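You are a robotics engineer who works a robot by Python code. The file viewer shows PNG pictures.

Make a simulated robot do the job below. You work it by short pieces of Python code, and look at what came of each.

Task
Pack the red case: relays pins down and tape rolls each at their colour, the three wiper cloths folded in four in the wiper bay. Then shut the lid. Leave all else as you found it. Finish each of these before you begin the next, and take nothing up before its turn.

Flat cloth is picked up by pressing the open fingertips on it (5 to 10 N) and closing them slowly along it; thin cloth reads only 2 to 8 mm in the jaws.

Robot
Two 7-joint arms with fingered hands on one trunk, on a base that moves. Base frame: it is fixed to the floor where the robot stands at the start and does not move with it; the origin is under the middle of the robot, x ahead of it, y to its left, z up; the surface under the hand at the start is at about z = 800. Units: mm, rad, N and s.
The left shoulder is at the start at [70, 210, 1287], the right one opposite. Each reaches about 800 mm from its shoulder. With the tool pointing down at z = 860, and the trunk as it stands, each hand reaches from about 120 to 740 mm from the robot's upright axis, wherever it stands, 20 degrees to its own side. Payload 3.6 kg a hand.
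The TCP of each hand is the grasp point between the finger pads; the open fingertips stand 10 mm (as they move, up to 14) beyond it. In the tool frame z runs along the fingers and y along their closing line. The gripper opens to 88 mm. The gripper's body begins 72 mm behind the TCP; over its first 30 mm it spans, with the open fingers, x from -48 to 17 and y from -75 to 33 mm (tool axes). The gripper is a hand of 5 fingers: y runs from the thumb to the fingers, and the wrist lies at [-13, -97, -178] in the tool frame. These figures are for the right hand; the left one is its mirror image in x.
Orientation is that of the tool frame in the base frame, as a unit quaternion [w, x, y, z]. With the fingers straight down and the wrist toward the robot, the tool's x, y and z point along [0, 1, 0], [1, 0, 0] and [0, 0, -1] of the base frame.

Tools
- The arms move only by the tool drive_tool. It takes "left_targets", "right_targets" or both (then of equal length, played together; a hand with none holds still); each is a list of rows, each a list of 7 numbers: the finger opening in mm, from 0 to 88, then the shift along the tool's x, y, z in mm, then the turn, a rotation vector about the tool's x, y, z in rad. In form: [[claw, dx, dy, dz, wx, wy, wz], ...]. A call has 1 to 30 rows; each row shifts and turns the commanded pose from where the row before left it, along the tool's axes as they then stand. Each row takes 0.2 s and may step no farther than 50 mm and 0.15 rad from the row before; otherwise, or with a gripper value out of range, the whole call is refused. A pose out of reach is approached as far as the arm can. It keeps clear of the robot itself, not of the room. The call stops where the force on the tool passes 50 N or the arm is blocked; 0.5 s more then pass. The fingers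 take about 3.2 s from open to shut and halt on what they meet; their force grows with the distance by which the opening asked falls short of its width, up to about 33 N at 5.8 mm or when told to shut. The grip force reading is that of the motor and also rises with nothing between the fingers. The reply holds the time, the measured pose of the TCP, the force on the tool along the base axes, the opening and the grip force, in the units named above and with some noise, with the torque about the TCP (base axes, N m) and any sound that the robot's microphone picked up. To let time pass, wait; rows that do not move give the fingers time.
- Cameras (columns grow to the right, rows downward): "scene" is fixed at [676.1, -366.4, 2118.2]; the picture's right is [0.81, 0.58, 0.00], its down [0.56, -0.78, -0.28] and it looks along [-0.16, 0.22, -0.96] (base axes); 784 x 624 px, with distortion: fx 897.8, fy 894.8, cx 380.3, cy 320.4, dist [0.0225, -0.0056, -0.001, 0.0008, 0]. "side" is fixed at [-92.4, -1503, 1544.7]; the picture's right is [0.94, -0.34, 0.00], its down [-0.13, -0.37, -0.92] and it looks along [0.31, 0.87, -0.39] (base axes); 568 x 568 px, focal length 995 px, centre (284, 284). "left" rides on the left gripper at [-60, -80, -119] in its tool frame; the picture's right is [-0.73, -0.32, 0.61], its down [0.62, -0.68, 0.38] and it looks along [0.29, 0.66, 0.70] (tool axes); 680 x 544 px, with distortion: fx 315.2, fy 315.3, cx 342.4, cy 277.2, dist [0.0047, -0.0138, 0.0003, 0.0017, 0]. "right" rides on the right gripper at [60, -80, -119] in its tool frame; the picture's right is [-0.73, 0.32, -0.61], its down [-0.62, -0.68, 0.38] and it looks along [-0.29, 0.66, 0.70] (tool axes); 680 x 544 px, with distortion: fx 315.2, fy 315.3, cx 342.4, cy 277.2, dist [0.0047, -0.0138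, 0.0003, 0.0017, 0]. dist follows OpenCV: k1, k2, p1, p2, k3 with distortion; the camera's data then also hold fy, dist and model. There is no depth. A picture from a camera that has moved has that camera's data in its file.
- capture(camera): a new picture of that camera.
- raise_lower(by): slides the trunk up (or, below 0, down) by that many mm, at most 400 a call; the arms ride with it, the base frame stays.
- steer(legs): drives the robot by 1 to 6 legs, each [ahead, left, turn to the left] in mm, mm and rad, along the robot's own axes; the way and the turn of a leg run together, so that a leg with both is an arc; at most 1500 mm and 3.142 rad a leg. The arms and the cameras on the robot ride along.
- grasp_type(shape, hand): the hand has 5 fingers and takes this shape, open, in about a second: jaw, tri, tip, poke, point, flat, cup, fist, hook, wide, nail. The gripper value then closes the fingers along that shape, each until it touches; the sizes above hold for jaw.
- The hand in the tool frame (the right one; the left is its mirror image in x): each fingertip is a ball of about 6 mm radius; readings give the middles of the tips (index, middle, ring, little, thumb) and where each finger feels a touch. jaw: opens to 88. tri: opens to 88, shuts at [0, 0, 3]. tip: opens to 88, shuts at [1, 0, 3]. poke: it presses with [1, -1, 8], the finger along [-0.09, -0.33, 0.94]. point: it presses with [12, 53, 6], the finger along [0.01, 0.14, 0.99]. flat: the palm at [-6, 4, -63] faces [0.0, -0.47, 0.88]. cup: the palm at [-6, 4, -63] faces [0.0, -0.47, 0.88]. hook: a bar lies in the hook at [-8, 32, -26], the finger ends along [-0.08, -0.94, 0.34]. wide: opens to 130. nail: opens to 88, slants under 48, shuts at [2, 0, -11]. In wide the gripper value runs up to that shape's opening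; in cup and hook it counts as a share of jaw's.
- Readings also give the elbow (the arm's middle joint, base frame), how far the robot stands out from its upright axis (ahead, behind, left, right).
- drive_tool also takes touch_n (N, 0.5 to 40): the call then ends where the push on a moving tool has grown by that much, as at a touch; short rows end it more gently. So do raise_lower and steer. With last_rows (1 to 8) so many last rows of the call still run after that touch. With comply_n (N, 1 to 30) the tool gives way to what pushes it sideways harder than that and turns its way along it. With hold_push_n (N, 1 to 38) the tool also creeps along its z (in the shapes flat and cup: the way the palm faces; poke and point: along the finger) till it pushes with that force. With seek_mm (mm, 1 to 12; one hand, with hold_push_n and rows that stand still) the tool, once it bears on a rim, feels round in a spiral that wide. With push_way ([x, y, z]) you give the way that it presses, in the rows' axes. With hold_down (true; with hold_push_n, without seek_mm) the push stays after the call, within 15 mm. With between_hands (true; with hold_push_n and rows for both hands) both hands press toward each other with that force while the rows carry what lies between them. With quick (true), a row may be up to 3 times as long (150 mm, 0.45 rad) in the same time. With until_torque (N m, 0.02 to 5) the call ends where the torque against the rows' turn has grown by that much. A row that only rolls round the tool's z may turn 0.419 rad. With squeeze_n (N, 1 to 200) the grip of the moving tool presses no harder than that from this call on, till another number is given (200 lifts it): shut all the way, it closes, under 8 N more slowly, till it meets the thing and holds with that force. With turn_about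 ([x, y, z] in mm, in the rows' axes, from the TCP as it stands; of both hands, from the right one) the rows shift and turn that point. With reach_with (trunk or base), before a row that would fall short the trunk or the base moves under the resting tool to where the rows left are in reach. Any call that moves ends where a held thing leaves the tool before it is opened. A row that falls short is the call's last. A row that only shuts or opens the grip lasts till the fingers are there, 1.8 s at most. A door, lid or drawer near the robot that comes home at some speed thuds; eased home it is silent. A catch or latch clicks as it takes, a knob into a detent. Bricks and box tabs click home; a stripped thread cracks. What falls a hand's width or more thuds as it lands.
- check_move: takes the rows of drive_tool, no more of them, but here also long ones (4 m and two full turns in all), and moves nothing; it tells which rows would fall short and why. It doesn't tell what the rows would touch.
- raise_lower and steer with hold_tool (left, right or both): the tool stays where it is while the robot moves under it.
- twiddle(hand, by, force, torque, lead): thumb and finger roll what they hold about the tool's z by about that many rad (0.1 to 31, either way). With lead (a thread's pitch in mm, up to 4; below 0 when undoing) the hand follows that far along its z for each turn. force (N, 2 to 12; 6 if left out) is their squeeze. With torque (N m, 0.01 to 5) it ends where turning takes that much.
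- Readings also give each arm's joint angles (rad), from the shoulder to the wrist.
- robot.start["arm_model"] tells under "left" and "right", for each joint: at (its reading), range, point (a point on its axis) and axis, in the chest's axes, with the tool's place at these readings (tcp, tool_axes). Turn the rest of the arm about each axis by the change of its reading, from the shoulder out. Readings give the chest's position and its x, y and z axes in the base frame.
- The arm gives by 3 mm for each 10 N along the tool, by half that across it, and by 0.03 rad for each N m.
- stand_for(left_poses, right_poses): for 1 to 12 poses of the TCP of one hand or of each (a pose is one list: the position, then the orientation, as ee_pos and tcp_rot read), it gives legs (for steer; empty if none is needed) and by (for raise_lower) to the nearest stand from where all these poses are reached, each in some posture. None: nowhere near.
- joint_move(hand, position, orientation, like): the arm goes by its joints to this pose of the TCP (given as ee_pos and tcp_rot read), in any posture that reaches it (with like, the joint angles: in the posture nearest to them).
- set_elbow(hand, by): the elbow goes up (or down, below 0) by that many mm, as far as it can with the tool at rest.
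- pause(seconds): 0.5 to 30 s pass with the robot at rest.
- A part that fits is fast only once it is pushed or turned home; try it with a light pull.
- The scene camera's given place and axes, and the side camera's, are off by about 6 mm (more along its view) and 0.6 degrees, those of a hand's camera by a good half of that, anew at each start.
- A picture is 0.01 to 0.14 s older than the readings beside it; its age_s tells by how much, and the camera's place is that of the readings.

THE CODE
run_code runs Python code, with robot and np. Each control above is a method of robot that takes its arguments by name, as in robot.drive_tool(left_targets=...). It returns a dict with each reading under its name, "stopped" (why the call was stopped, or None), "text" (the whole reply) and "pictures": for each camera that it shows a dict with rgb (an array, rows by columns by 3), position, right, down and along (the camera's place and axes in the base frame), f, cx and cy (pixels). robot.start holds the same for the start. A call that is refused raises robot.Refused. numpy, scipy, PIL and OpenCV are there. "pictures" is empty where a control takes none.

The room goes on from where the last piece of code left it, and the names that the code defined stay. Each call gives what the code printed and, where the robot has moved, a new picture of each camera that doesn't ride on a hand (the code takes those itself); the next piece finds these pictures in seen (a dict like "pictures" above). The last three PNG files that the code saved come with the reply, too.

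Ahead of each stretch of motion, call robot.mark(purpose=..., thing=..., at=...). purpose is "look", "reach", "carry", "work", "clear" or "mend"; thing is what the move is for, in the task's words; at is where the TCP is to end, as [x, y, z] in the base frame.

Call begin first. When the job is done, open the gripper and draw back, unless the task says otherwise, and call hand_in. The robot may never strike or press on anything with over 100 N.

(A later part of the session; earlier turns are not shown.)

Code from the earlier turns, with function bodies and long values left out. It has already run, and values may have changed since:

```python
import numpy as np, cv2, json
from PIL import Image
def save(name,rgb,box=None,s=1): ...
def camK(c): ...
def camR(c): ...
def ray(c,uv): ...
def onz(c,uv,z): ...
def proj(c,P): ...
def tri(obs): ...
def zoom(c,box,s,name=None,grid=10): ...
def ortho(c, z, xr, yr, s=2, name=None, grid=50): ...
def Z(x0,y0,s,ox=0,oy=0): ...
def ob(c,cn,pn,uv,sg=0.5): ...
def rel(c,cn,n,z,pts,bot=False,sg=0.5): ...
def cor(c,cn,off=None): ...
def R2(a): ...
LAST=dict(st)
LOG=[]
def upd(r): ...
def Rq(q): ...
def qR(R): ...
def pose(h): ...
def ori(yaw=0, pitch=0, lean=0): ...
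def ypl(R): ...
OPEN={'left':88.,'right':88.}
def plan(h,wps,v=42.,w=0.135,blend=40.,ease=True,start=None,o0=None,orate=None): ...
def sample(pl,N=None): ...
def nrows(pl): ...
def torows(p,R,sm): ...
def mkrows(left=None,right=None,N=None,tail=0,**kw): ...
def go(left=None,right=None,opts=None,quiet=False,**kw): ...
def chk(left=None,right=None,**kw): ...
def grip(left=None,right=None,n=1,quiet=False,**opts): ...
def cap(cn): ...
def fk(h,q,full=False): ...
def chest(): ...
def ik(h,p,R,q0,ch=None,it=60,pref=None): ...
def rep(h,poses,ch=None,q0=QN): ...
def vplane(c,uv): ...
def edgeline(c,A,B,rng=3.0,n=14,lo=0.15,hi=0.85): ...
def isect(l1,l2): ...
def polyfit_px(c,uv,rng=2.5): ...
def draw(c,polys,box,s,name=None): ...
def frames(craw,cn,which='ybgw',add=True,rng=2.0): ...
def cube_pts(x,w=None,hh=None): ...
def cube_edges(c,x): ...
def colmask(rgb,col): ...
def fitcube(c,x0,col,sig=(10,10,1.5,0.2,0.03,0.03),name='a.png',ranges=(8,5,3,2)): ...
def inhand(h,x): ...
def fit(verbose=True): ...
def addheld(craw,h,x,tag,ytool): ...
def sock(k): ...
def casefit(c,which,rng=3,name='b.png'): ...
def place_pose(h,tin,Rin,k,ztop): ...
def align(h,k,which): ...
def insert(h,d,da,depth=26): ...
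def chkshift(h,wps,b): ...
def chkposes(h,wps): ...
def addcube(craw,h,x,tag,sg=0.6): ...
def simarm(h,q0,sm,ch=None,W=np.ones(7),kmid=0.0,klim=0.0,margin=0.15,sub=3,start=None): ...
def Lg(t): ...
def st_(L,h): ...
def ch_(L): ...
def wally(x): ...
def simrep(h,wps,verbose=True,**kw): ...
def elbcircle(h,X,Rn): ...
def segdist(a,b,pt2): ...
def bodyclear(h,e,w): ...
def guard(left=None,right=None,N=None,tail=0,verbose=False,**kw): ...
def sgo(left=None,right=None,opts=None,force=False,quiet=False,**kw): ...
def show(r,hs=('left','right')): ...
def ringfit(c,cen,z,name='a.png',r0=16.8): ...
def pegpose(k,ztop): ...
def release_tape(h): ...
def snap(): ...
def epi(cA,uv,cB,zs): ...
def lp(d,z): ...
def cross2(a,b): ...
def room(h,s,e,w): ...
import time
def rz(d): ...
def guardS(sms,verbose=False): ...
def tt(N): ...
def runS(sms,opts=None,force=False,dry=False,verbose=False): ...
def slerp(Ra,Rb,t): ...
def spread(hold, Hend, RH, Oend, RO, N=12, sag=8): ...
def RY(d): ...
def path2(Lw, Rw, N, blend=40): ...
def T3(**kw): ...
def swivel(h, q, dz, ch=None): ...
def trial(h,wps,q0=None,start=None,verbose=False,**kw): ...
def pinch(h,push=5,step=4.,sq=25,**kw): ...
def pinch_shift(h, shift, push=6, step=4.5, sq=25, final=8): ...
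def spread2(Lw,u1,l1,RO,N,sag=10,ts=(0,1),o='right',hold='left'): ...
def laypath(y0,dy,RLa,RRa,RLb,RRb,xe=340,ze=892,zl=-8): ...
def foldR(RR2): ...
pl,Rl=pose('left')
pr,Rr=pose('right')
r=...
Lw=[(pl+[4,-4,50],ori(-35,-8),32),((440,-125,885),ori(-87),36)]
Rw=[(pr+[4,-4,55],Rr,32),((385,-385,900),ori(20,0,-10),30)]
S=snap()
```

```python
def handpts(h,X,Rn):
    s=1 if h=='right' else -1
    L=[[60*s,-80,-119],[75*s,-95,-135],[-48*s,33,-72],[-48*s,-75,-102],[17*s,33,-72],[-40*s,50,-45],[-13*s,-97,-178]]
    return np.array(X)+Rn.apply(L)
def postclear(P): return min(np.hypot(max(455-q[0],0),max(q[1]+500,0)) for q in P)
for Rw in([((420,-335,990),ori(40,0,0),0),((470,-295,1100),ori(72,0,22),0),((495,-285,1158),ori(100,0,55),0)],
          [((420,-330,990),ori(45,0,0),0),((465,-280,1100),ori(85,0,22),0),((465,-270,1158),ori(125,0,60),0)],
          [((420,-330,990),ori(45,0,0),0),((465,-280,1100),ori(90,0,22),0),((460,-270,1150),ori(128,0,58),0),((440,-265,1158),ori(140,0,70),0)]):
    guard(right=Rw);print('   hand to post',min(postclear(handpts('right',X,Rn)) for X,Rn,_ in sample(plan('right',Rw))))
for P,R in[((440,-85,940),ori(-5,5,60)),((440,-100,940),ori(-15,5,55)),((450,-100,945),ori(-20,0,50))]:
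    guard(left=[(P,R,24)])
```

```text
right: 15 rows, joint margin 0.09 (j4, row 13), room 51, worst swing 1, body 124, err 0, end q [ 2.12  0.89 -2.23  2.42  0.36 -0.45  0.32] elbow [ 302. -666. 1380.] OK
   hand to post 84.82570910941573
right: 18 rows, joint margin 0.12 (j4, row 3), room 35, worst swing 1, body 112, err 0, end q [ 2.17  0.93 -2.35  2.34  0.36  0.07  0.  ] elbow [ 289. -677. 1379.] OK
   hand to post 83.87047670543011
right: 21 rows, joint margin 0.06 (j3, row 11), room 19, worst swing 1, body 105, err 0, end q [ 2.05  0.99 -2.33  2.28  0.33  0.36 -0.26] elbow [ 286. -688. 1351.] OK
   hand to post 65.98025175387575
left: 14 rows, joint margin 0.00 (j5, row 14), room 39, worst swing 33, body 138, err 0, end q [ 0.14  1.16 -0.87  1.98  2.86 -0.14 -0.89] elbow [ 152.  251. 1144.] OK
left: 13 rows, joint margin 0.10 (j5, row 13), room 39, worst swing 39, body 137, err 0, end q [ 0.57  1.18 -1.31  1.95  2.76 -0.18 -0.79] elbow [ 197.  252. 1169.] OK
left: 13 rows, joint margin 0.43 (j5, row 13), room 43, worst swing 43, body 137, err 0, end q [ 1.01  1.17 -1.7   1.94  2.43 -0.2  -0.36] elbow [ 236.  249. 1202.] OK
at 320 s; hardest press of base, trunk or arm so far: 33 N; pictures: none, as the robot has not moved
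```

```python
for Lw in([((435,-100,925),ori(-30,8,5),24),((440,-85,945),ori(-8,8,55),24)],[((435,-100,925),ori(-25,12,10),24),((440,-90,945),ori(-5,5,60),24)]):
    guard(left=Lw,verbose=False)
Rw=[((420,-335,990),ori(40,0,0),0),((470,-295,1100),ori(72,0,22),0),((492,-280,1158),ori(102,0,55),0)]
guard(left=Lw,right=Rw,verbose=True)
```

```text
left: 16 rows, joint margin 0.25 (j4, row 8), room 31, worst swing 31, body 138, err 0, end q [ 0.41  1.23 -1.18  2.01  0.45  0.1   1.49] elbow [ 175.  259. 1171.] OK
left: 17 rows, joint margin 0.25 (j4, row 9), room 34, worst swing 34, body 138, err 0, end q [ 0.32  1.2  -1.09  2.    0.4   0.12  1.61] elbow [ 169.  255. 1160.] OK
left: 17 rows, joint margin 0.25 (j4, row 9), room 34, worst swing 34, body 138, err 0, end q [ 0.32  1.2  -1.09  2.    0.4   0.12  1.61] elbow [ 169.  255. 1160.] OK
    [ 440. -124.  888.] [-83.   1.   0.] [ 1.3   0.87 -1.97  1.9   1.55 -0.46 -0.57] [ 320.  196. 1214.]
    [ 440. -121.  892.] [-76.   3.   1.] [ 1.29  0.92 -1.98  1.95  1.39 -0.4  -0.34] [ 310.  206. 1215.]
    [ 439. -118.  897.] [-69.   4.   1.] [ 1.24  0.97 -1.93  2.    1.17 -0.38 -0.08] [ 295.  216. 1210.]
    [ 438. -115.  902.] [-62.   6.   2.] [ 1.13  1.02 -1.82  2.05  0.96 -0.4   0.17] [ 277.  226. 1200.]
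    [ 438. -112.  906.] [-54.   8.   4.] [ 1.01  1.07 -1.7   2.1   0.76 -0.43  0.4 ] [ 259.  233. 1189.]
    [ 437. -109.  911.] [-47.   9.   5.] [ 0.89  1.1  -1.58  2.14  0.58 -0.48  0.62] [ 242.  238. 1179.]
    [ 436. -106.  916.] [-40.  10.   6.] [ 0.77  1.12 -1.47  2.19  0.42 -0.54  0.82] [ 228.  241. 1170.]
    [ 436. -103.  920.] [-32.  11.   8.] [ 0.66  1.13 -1.38  2.23  0.27 -0.6   1.  ] [ 216.  243. 1163.]
    [ 436. -100.  925.] [-25.  12.  10.] [ 0.58  1.13 -1.3   2.27  0.15 -0.68  1.17] [ 206.  243. 1156.]
    [436. -99. 928.] [-22.  12.  17.] [ 0.56  1.16 -1.28  2.24  0.19 -0.56  1.24] [ 199.  249. 1163.]
    [437. -97. 931.] [-19.  12.  25.] [ 0.53  1.19 -1.25  2.21  0.23 -0.43  1.31] [ 192.  253. 1167.]
    [437. -96. 934.] [-16.  11.  32.] [ 0.49  1.21 -1.22  2.17  0.25 -0.31  1.39] [ 187.  255. 1170.]
    [438. -94. 936.] [-13.  10.  39.] [ 0.45  1.22 -1.19  2.13  0.28 -0.2   1.46] [ 181.  257. 1170.]
    [439. -93. 939.] [-10.   9.  46.] [ 0.4   1.22 -1.15  2.09  0.31 -0.09  1.52] [ 176.  257. 1168.]
    [439. -91. 942.] [-7.  7. 53.] [ 0.36  1.21 -1.12  2.04  0.35  0.02  1.57] [ 172.  256. 1165.]
    [440. -90. 944.] [-6.  6. 58.] [ 0.33  1.21 -1.1   2.01  0.39  0.09  1.6 ] [ 170.  256. 1162.]
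    [440. -90. 945.] [-5.  5. 60.] [ 0.32  1.2  -1.09  2.    0.4   0.12  1.61] [ 169.  255. 1160.]
right: 17 rows, joint margin 0.09 (j4, row 15), room 51, worst swing 1, body 124, err 0, end q [ 2.12  0.88 -2.23  2.42  0.37 -0.41  0.3 ] elbow [ 303. -664. 1380.] OK
    [ 391. -377.  915.] [24.  0. -8.] [ 1.35  1.09 -2.18  2.36  0.15 -0.8   1.54] [ 268. -703. 1231.]
    [ 401. -362.  942.] [30.  1. -5.] [ 1.47  1.03 -2.19  2.39  0.29 -0.82  1.41] [ 288. -693. 1249.]
    [ 412. -347.  970.] [36.  0. -2.] [ 1.6   0.96 -2.19  2.41  0.44 -0.83  1.3 ] [ 307. -681. 1272.]
    [ 423. -334.  995.] [42.  0.  1.] [ 1.71  0.91 -2.19  2.41  0.57 -0.82  1.19] [ 321. -669. 1296.]
    [ 431. -326. 1014.] [47.  1.  5.] [ 1.79  0.87 -2.2   2.41  0.62 -0.8   1.1 ] [ 327. -661. 1314.]
    [ 440. -319. 1034.] [53.  1.  9.] [ 1.87  0.83 -2.2   2.41  0.68 -0.78  1.  ] [ 331. -654. 1332.]
    [ 449. -312. 1053.] [58.  2. 13.] [ 1.95  0.8  -2.21  2.4   0.74 -0.74  0.9 ] [ 333. -646. 1352.]
    [ 457. -305. 1072.] [64.  1. 16.] [ 2.02  0.76 -2.22  2.38  0.81 -0.7   0.79] [ 334. -638. 1372.]
    [ 466. -298. 1092.] [70.  0. 20.] [ 2.1   0.73 -2.24  2.36  0.88 -0.65  0.68] [ 332. -629. 1393.]
    [ 472. -294. 1105.] [74.  1. 25.] [ 2.14  0.72 -2.24  2.36  0.86 -0.62  0.6 ] [ 328. -628. 1401.]
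    [ 475. -292. 1114.] [79.  2. 30.] [ 2.14  0.75 -2.24  2.38  0.77 -0.6   0.56] [ 324. -634. 1399.]
    [ 479. -289. 1123.] [84.  2. 35.] [ 2.14  0.77 -2.23  2.4   0.69 -0.58  0.52] [ 320. -640. 1396.]
    [ 482. -287. 1131.] [88.  2. 40.] [ 2.14  0.8  -2.23  2.41  0.6  -0.55  0.47] [ 316. -646. 1393.]
    [ 485. -285. 1140.] [93.  2. 45.] [ 2.14  0.83 -2.23  2.42  0.52 -0.51  0.41] [ 312. -652. 1389.]
    [ 489. -282. 1149.] [98.  1. 50.] [ 2.13  0.85 -2.23  2.42  0.44 -0.47  0.36] [ 307. -659. 1385.]
    [ 491. -281. 1155.] [101.   0.  54.] [ 2.13  0.87 -2.23  2.42  0.39 -0.43  0.32] [ 304. -663. 1382.]
    [ 492. -280. 1158.] [102.   0.  55.] [ 2.12  0.88 -2.23  2.42  0.37 -0.41  0.3 ] [ 303. -664. 1380.]
at 320 s; hardest press of base, trunk or arm so far: 33 N; pictures: none, as the robot has not moved
```

```python
robot.mark(purpose='mend',thing='white wiper cloth (its corner stuck between two fingers and undid the fold: lift it again)',at=[492,-280,1158])
pinch('right',0,step=8,sq=9)
print(LAST['right_fingertips'])
sgo(left=Lw,right=Rw)
print(LAST['right_fingertips'])
time.sleep(2.0)
S=snap()
zoom(S['scene'],(220,330,420,530),5,'a.png')
Image.fromarray(np.hstack([S['left']['rgb'],S['right']['rgb']])).save('b.png')
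zoom(S['side'],(290,130,450,410),4,'c.png')
```

```text
right t 324.7 [ 385.2 -385.5  898.9] [ 2.020e+01 -2.000e-02 -1.006e+01] F [1.0, -0.4, 0.3] open 0.0 grip 8.4 touch None
[[6.8, 3.2, 3.7], [-6.7, -3.1, 2.5], [-20.9, -3.8, -54.8], [-31.0, -4.4, -58.4], [0.6, -5.6, 3.4]]
left: 17 rows, joint margin 0.25 (j4, row 9), room 34, worst swing 34, body 138, err 0, end q [ 0.32  1.2  -1.1   2.    0.4   0.12  1.61] elbow [ 169.  255. 1160.] OK
right: 17 rows, joint margin 0.09 (j4, row 15), room 51, worst swing 1, body 124, err 0, end q [ 2.12  0.88 -2.23  2.41  0.37 -0.41  0.3 ] elbow [ 303. -665. 1380.] OK
left t 328.9 [440.1 -89.9 944.9] [-4.92  4.62 60.09] F [-1.7, 0.2, 1.8] open 24.1 grip 0.0 touch None
right t 328.9 [ 492.3 -279.  1158.8] [1.0196e+02 1.0000e-01 5.5100e+01] F [2.5, -0.3, -0.5] open 0.0 grip 8.9 touch None
   elbows [169.0, 256.0, 1162.0] [302.0, -666.0, 1378.0]
[[6.8, 3.2, 3.7], [-7.7, -2.6, 2.3], [-20.9, -3.8, -54.8], [-31.0, -4.4, -58.4], [1.1, -3.7, 3.1]]
at 332 s; hardest press of base, trunk or arm so far: 33 N; pictures: scene, side, a.png, b.png, c.png
```

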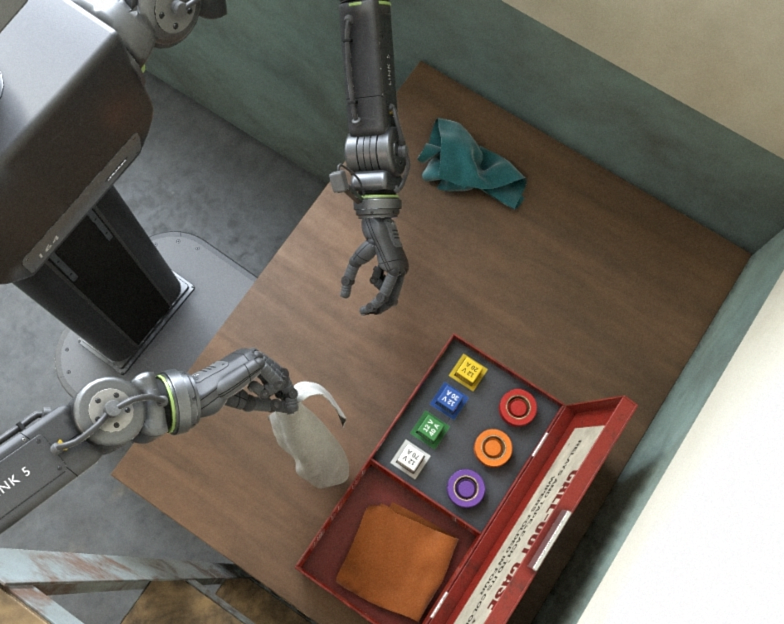

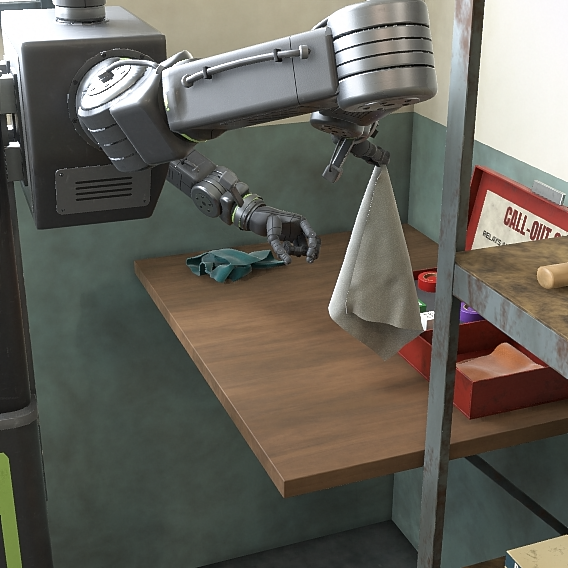

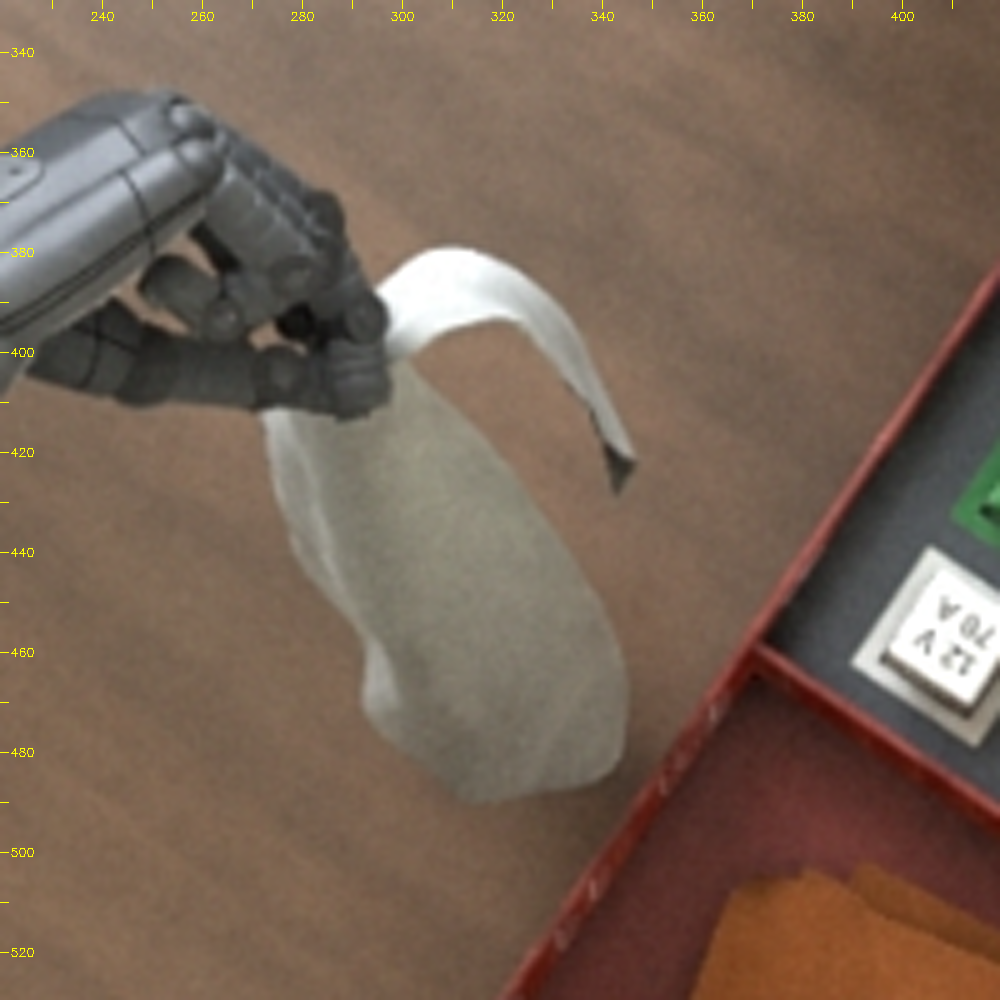

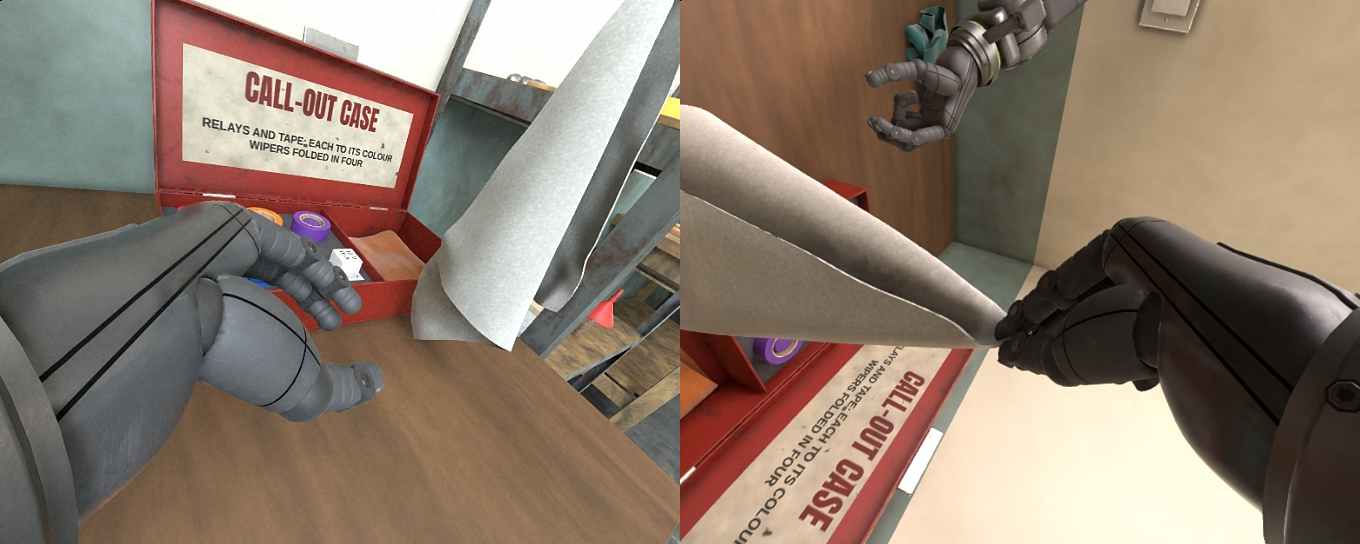

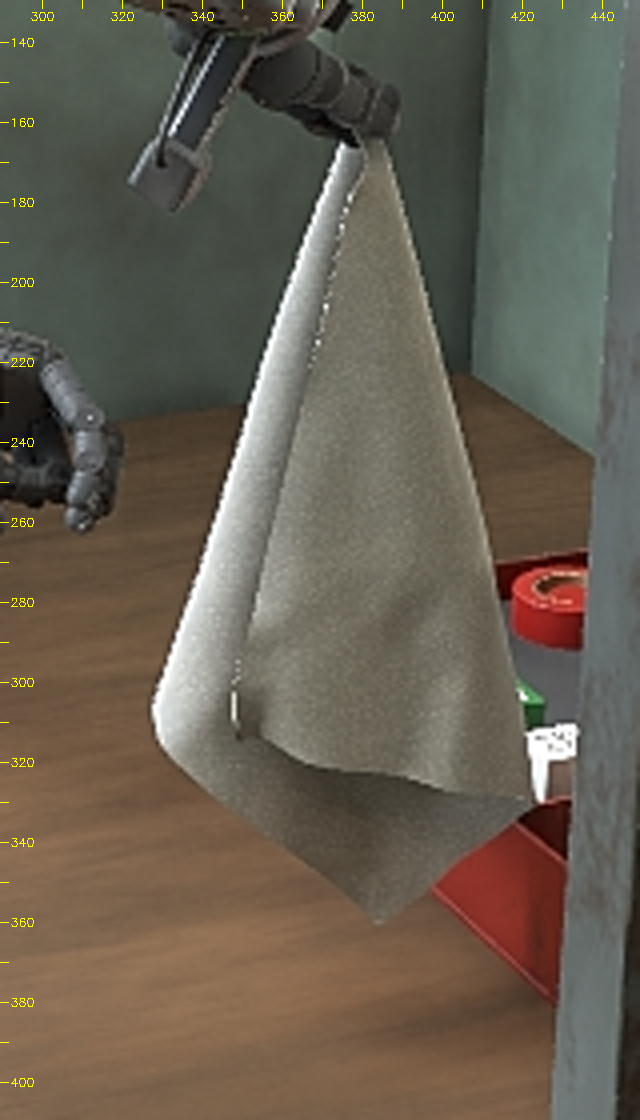

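```python
for Rw in([((465,-272,1158),ori(128,0,58),0),((445,-265,1158),ori(140,0,70),0)],[((470,-262,1158),ori(130,0,55),0),((455,-250,1158),ori(148,0,62),0)],[((460,-250,1158),ori(135,0,72),0)]):
    guard(right=Rw,verbose=True);print('   hand to post',min(postclear(handpts('right',X,Rn)) for X,Rn,_ in sample(plan('right',Rw))))
```

```text
right: 8 rows, joint margin 0.11 (j4, row 1), room 14, worst swing 14, body 139, err 0, end q [ 1.99  1.01 -2.25  2.26  0.21  0.36 -0.15] elbow [ 285. -690. 1341.] NOT OK
    [ 489. -278. 1159.] [106.   0.  56.] [ 2.13  0.9  -2.24  2.4   0.38 -0.33  0.24] [ 298. -668. 1379.]
    [ 482. -276. 1158.] [112.   0.  56.] [ 2.16  0.91 -2.3   2.38  0.37 -0.18  0.18] [ 292. -671. 1382.]
    [ 475. -275. 1158.] [119.   0.  57.] [ 2.2   0.91 -2.36  2.35  0.35 -0.03  0.14] [ 289. -671. 1387.]
    [ 468. -273. 1158.] [125.   0.  58.] [ 2.22  0.9  -2.4   2.31  0.32  0.12  0.11] [ 289. -670. 1392.]
    [ 461. -270. 1158.] [131.   0.  61.] [ 2.18  0.93 -2.38  2.29  0.27  0.21  0.05] [ 288. -676. 1380.]
    [ 453. -268. 1158.] [135.   0.  65.] [ 2.08  0.98 -2.32  2.28  0.23  0.28 -0.05] [ 286. -684. 1359.]
    [ 447. -266. 1158.] [139.   0.  69.] [ 2.02  1.   -2.27  2.27  0.21  0.34 -0.12] [ 285. -689. 1346.]
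    [ 445. -265. 1158.] [140.  -0.  70.] [ 1.99  1.01 -2.25  2.26  0.21  0.36 -0.15] [ 285. -690. 1341.]
   hand to post 62.64883250910044
right: 8 rows, joint margin 0.12 (j4, row 1), room -6, worst swing -8, body 131, err 0, end q [ 2.14  0.8  -2.37  2.11  0.24  0.56 -0.03] elbow [ 316. -647. 1389.] NOT OK
    [ 489. -277. 1159.] [106.   0.  55.] [ 2.14  0.89 -2.25  2.39  0.39 -0.32  0.24] [ 300. -666. 1381.]
    [ 483. -272. 1158.] [113.   0.  55.] [ 2.19  0.88 -2.32  2.35  0.4  -0.14  0.18] [ 296. -664. 1391.]
    [ 478. -268. 1158.] [120.   0.  55.] [ 2.23  0.85 -2.38  2.31  0.39  0.03  0.15] [ 296. -659. 1402.]
    [ 472. -263. 1158.] [128.   0.  55.] [ 2.26  0.81 -2.43  2.25  0.36  0.19  0.13] [ 299. -651. 1410.]
    [ 466. -259. 1158.] [135.   0.  57.] [ 2.23  0.81 -2.42  2.21  0.31  0.32  0.08] [ 304. -650. 1406.]
    [ 461. -254. 1158.] [141.   0.  59.] [ 2.18  0.81 -2.4   2.16  0.28  0.44  0.03] [ 309. -650. 1397.]
    [ 457. -251. 1158.] [146.   0.  61.] [ 2.15  0.8  -2.38  2.12  0.25  0.53 -0.01] [ 314. -648. 1391.]
    [ 455. -250. 1158.] [148.   0.  62.] [ 2.14  0.8  -2.37  2.11  0.24  0.56 -0.03] [ 316. -647. 1389.]
   hand to post 67.76604699469674
right: 7 rows, joint margin 0.10 (j4, row 1), room 23, worst swing 23, body 140, err 0, end q [ 1.78  1.02 -2.03  2.27  0.03  0.21  0.01] elbow [ 293. -689. 1309.] OK
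    [ 489. -276. 1159.] [105.   1.  57.] [ 2.08  0.91 -2.21  2.41  0.34 -0.36  0.25] [ 300. -670. 1370.]
    [ 483. -271. 1159.] [111.   1.  60.] [ 2.04  0.95 -2.19  2.4   0.25 -0.25  0.21] [ 296. -677. 1357.]
    [ 477. -266. 1158.] [117.   1.  63.] [ 1.98  0.98 -2.17  2.38  0.18 -0.14  0.17] [ 293. -683. 1345.]
    [ 472. -260. 1158.] [123.   1.  66.] [ 1.91  1.   -2.13  2.35  0.11 -0.02  0.12] [ 292. -687. 1332.]
    [ 466. -255. 1158.] [129.   1.  69.] [ 1.84  1.02 -2.08  2.31  0.07  0.09  0.07] [ 292. -689. 1320.]
    [ 462. -252. 1158.] [133.   0.  71.] [ 1.8   1.02 -2.04  2.28  0.04  0.18  0.02] [ 293. -690. 1312.]
    [ 460. -250. 1158.] [135.  -0.  72.] [ 1.78  1.02 -2.03  2.27  0.03  0.21  0.01] [ 293. -689. 1309.]
   hand to post 77.7107335586381
at 332 s; hardest press of base, trunk or arm so far: 33 N; pictures: none, as the robot has not moved
```

```python
robot.mark(purpose='reach',thing='second corner of the white wiper cloth (turn the hanging cloth to show it)',at=[440,-205,945])
sgo(right=[((452,-248,1158),ori(136,0,74),0)])
time.sleep(2.0)
S=snap()
zoom(S['scene'],(190,270,390,470),5,'a.png')
zoom(S['left'],(280,60,680,460),2.6,'b.png',grid=20)
zoom(S['side'],(260,130,420,410),4,'c.png')
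```

```text
right: 7 rows, joint margin 0.10 (j4, row 1), room 29, worst swing 28, body 140, err 0, end q [ 1.7   1.04 -1.97  2.29 -0.01  0.21 -0.01] elbow [ 290. -693. 1296.] OK
right t 334.0 [ 451.6 -247.9 1157.5] [ 1.3574e+02 -9.0000e-02  7.3900e+01] F [3.7, -0.9, 0.1] open 0.0 grip 8.6 touch None
   elbows [169.0, 256.0, 1162.0] [289.0, -694.0, 1297.0]
at 337 s; hardest press of base, trunk or arm so far: 33 N; pictures: scene, side, a.png, b.png, c.png
```

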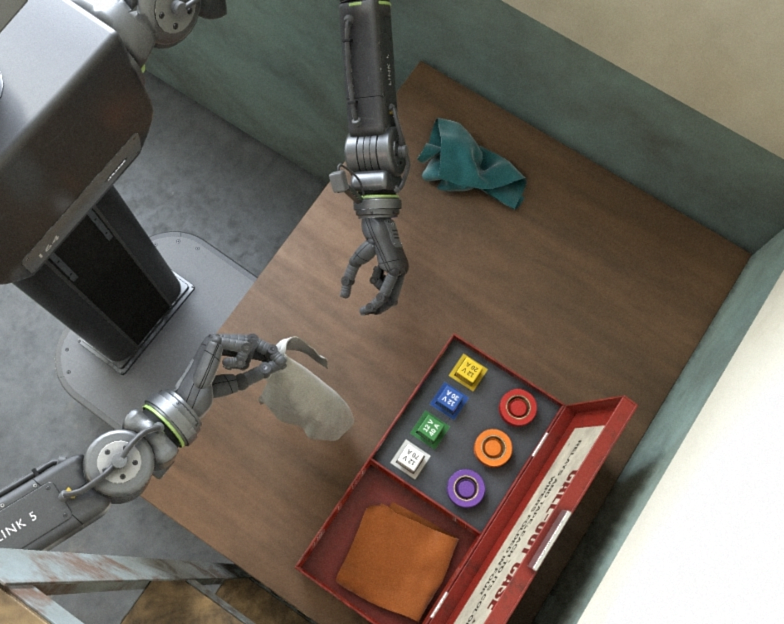

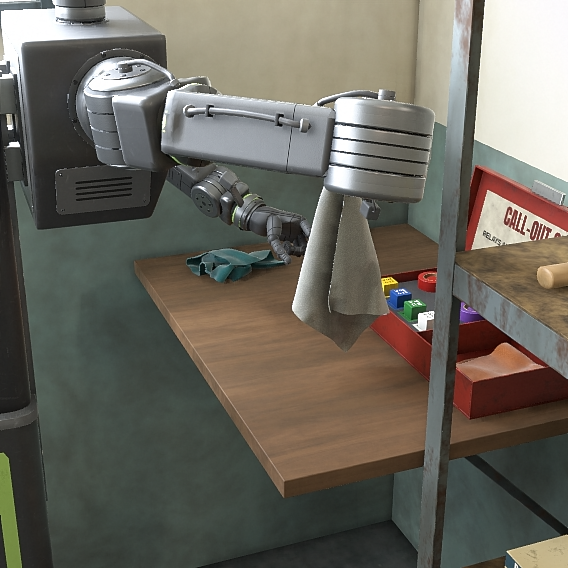

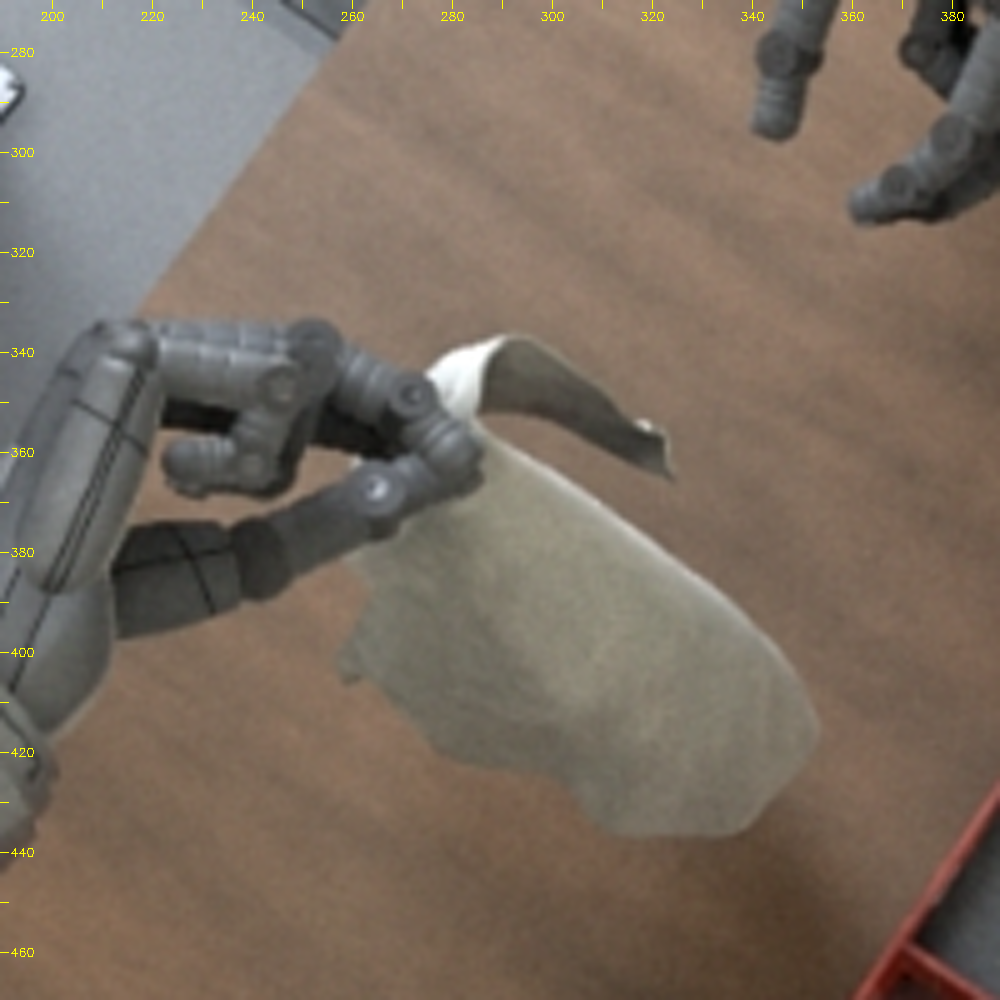

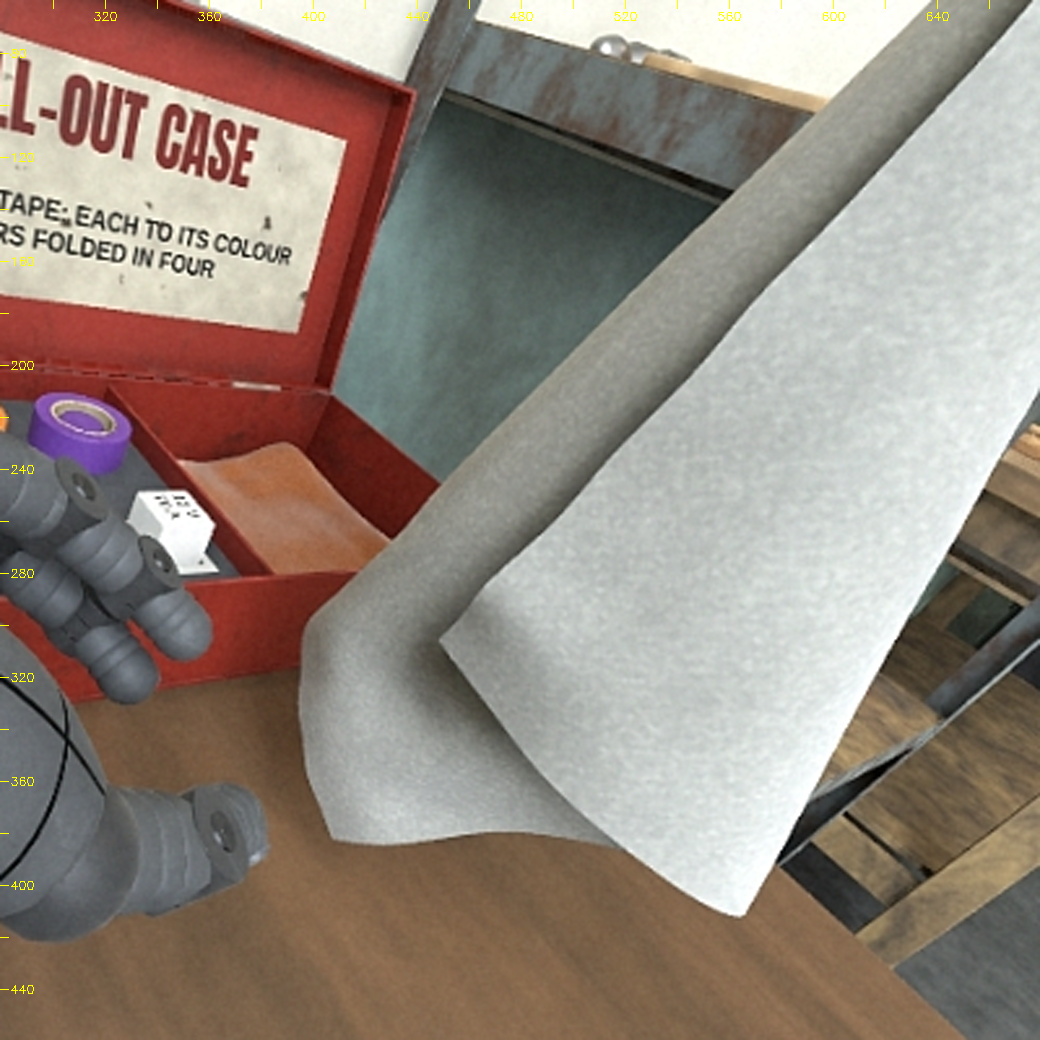

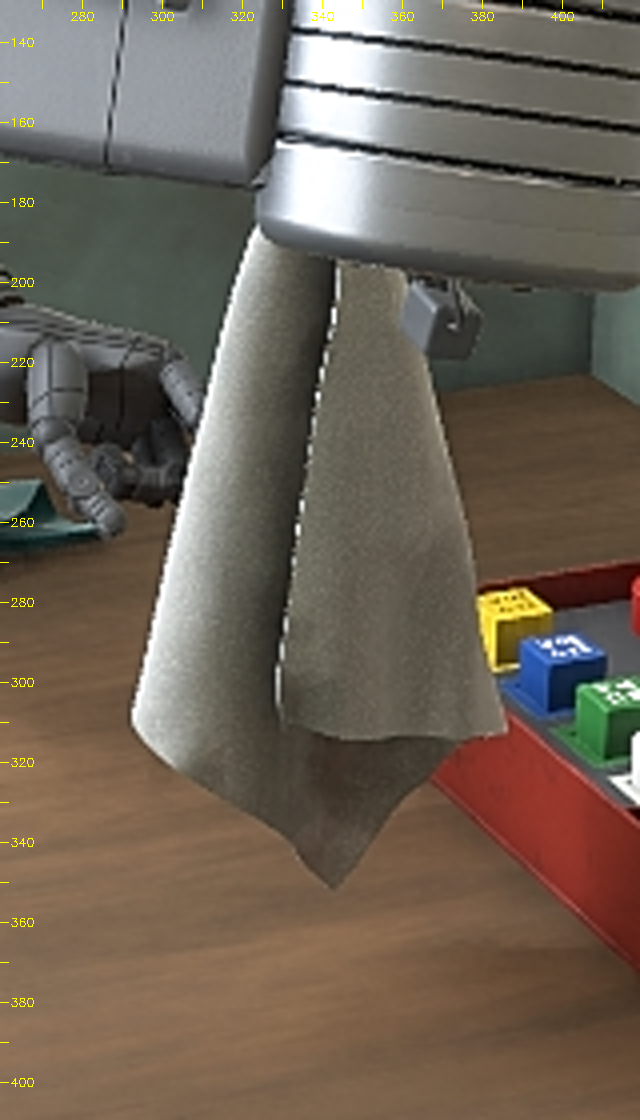

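```python
import inspect
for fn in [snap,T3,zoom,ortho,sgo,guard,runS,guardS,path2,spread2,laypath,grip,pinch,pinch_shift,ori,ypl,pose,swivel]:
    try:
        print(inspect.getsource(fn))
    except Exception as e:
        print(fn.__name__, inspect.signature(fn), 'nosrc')
```

```text
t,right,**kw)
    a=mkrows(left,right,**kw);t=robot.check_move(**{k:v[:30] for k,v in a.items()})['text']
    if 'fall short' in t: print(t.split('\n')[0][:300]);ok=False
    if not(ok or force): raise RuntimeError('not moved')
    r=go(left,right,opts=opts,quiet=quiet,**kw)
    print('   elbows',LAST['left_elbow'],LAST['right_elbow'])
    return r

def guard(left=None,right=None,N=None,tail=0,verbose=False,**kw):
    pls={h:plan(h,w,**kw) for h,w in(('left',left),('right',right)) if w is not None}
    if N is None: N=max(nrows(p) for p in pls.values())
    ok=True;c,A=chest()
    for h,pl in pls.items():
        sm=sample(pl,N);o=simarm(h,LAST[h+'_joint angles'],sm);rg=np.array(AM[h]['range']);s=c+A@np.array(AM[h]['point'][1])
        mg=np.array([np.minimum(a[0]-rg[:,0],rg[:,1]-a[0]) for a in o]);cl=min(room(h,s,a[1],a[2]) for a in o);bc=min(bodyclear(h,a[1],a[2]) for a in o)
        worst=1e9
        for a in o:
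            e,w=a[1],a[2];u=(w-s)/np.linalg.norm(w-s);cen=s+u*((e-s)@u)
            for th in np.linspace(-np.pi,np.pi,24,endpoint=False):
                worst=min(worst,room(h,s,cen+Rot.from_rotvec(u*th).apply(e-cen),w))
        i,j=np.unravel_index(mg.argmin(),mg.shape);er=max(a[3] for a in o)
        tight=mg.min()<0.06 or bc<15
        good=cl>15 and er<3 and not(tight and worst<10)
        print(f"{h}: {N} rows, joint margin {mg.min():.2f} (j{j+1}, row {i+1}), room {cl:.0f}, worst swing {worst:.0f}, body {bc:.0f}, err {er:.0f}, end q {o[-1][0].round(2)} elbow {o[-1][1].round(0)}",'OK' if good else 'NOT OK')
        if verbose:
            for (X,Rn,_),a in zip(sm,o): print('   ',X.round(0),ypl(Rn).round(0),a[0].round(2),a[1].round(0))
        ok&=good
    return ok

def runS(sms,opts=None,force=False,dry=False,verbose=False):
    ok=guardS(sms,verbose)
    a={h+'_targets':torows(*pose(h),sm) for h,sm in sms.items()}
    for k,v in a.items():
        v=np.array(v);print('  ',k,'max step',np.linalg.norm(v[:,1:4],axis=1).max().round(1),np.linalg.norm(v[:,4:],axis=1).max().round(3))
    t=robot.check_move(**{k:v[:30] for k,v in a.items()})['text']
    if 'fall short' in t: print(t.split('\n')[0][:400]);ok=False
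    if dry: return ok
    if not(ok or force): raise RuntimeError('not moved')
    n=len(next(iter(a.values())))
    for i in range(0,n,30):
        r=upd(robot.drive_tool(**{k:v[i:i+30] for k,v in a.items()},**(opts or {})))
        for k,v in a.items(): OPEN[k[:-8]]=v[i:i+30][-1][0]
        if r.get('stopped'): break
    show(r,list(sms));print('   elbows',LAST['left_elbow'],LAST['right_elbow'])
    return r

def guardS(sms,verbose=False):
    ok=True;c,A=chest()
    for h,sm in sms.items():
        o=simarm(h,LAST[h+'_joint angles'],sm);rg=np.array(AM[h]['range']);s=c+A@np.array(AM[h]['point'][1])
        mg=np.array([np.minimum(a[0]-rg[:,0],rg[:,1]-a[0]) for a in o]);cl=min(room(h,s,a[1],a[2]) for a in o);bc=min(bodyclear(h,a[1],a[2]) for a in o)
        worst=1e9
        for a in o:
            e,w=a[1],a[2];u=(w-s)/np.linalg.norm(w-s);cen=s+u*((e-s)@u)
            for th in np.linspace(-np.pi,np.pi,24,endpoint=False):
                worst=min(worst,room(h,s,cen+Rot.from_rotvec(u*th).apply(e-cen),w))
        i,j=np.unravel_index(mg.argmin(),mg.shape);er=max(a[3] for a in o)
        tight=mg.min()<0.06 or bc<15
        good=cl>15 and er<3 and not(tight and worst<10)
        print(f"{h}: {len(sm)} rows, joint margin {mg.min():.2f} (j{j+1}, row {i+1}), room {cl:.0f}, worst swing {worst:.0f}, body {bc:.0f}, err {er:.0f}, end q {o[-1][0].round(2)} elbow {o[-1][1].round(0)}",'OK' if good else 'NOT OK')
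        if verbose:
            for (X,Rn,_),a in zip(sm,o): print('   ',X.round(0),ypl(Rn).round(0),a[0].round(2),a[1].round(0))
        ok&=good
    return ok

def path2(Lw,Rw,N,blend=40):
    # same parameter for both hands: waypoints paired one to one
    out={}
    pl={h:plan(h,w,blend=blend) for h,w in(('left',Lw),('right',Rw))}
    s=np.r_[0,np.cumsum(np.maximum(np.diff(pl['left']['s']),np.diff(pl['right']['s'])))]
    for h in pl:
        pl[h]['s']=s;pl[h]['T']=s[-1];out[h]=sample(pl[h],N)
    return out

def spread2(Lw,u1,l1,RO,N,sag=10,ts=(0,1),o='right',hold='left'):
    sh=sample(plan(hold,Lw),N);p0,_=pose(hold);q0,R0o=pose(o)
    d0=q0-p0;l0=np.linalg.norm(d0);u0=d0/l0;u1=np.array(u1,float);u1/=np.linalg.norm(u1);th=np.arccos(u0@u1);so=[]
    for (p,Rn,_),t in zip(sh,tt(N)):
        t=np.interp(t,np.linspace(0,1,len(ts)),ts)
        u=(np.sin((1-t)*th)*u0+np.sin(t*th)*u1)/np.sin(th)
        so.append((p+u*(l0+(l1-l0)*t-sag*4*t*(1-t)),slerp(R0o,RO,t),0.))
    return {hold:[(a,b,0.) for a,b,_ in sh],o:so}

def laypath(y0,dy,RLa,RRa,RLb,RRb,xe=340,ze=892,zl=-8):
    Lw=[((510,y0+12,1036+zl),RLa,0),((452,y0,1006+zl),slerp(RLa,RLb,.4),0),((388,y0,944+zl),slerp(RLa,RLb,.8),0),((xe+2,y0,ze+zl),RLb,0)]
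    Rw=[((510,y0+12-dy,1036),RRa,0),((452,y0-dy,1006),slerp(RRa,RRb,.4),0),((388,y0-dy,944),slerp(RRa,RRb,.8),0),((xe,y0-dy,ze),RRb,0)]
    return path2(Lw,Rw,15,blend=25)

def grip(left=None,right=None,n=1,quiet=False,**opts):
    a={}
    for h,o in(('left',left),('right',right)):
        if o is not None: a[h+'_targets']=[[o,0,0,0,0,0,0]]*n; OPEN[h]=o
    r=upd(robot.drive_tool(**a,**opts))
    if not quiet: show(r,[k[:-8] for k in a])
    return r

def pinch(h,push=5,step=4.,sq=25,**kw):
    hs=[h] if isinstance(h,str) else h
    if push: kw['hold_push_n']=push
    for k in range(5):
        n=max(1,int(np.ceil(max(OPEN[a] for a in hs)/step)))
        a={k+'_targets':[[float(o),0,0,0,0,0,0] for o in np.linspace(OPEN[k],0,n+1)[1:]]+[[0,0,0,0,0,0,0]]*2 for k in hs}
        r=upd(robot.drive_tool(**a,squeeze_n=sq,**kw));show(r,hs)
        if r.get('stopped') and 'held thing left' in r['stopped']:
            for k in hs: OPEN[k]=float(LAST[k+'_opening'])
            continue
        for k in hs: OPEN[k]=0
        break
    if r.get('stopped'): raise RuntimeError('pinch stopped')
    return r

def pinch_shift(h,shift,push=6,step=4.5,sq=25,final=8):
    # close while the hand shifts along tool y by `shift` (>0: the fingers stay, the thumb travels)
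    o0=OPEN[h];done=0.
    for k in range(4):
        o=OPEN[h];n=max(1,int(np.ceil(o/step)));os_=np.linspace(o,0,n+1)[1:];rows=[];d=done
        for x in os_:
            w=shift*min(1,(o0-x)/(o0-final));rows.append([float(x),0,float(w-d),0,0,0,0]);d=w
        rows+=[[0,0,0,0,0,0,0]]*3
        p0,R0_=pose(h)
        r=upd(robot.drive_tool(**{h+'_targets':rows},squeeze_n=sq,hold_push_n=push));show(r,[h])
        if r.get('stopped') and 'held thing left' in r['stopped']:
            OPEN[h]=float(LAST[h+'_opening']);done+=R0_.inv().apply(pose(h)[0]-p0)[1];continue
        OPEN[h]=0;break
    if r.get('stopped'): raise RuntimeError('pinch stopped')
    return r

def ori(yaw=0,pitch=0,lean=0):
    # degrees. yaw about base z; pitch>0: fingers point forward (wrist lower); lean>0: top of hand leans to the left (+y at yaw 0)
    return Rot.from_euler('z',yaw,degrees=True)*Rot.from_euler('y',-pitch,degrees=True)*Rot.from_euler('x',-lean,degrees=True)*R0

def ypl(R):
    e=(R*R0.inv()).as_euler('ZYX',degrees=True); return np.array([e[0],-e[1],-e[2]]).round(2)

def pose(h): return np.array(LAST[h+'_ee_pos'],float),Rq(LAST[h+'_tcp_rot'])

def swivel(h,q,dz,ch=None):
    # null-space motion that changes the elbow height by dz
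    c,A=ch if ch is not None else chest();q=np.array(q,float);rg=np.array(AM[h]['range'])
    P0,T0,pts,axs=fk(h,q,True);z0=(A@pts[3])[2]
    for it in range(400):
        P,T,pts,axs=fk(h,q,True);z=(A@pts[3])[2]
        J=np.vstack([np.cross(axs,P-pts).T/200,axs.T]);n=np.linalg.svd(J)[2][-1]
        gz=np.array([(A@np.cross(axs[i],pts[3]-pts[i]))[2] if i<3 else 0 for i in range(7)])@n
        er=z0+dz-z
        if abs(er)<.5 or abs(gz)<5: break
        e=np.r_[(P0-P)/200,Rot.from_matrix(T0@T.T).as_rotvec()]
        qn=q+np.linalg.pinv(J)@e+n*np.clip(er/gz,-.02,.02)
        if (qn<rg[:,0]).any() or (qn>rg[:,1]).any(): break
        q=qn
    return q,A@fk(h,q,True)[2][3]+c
at 337 s; hardest press of base, trunk or arm so far: 33 N; pictures: none, as the robot has not moved
```

```python
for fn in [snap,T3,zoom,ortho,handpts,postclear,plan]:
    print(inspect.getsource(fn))
snap()
from PIL import Image
Image.fromarray(S['left']['rgb']).resize((1360,1088)).save('l.png')
zoom('scene',(230,260,430,440),5,'s.png',20)
zoom('side',(250,100,500,400),4,'sd.png',20)
```

```text
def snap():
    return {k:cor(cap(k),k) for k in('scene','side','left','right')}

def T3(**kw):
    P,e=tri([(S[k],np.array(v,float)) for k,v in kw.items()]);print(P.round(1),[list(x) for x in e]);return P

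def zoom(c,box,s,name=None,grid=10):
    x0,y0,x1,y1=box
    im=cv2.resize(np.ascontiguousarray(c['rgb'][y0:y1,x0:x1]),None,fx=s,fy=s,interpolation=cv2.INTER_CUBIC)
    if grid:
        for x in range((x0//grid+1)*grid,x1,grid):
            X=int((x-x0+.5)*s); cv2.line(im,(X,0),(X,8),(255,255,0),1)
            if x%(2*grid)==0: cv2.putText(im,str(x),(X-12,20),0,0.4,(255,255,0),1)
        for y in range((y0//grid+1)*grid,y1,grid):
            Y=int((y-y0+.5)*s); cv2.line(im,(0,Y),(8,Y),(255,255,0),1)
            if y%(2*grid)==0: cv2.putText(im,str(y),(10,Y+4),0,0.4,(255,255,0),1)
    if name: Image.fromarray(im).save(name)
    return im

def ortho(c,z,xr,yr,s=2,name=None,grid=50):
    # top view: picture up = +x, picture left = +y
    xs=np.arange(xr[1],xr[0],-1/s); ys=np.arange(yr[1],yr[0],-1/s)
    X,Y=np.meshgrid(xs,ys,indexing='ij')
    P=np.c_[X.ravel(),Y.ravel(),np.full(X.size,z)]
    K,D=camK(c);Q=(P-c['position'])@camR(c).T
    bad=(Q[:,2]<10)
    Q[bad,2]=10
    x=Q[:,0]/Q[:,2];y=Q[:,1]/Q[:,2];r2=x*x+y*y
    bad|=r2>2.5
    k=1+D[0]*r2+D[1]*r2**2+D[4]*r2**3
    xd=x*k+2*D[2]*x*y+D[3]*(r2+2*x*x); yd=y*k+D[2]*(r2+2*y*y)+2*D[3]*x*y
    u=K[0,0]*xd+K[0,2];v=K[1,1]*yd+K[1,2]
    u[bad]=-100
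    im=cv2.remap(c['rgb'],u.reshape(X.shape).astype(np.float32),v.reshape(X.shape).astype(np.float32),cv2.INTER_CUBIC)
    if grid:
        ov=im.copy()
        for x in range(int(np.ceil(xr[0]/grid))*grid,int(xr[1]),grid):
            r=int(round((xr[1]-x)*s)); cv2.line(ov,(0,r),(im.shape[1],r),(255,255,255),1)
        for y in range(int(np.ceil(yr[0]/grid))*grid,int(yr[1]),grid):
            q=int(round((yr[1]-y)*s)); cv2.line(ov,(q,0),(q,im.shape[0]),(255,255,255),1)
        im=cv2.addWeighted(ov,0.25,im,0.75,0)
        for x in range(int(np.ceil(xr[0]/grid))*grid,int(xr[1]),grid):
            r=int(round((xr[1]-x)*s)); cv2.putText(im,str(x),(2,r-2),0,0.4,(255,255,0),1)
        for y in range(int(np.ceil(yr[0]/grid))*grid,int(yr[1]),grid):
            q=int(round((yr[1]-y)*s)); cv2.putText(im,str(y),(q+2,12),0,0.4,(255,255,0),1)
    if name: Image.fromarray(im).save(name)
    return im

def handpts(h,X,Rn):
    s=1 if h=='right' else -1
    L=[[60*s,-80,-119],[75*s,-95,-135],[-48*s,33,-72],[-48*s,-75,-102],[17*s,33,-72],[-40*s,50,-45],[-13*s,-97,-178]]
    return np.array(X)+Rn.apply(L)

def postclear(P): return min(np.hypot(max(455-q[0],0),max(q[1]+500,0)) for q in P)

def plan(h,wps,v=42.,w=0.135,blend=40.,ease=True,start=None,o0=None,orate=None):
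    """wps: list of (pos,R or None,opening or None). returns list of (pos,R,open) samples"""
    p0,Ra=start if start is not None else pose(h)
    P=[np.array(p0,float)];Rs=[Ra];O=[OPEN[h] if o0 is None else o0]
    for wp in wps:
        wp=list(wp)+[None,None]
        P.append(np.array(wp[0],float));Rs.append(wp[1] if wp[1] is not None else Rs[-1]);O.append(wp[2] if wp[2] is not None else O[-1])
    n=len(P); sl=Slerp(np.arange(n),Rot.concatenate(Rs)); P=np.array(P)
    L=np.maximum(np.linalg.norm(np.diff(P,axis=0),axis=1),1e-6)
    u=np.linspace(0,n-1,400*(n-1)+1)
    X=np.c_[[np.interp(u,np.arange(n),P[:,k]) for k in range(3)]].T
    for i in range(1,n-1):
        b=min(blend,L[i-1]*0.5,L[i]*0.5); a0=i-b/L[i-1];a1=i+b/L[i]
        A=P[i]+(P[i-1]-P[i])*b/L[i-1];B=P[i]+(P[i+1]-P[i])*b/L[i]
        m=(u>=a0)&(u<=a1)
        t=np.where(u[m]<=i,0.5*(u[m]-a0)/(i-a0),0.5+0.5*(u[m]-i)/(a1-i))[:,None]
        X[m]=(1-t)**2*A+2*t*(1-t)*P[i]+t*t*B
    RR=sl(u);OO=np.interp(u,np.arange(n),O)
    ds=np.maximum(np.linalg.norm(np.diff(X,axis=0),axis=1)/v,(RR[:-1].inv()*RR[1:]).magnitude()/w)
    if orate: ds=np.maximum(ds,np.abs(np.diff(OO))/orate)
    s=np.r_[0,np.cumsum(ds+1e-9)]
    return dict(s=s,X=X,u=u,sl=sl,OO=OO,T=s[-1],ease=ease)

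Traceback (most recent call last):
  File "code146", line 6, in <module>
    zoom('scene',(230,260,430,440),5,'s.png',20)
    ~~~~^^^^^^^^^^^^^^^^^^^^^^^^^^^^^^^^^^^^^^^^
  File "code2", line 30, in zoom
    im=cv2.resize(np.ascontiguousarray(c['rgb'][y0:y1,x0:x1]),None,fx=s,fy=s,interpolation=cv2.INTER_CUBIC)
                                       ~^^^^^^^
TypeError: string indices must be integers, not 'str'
at 337 s; hardest press of base, trunk or arm so far: 33 N; pictures: l.png
```

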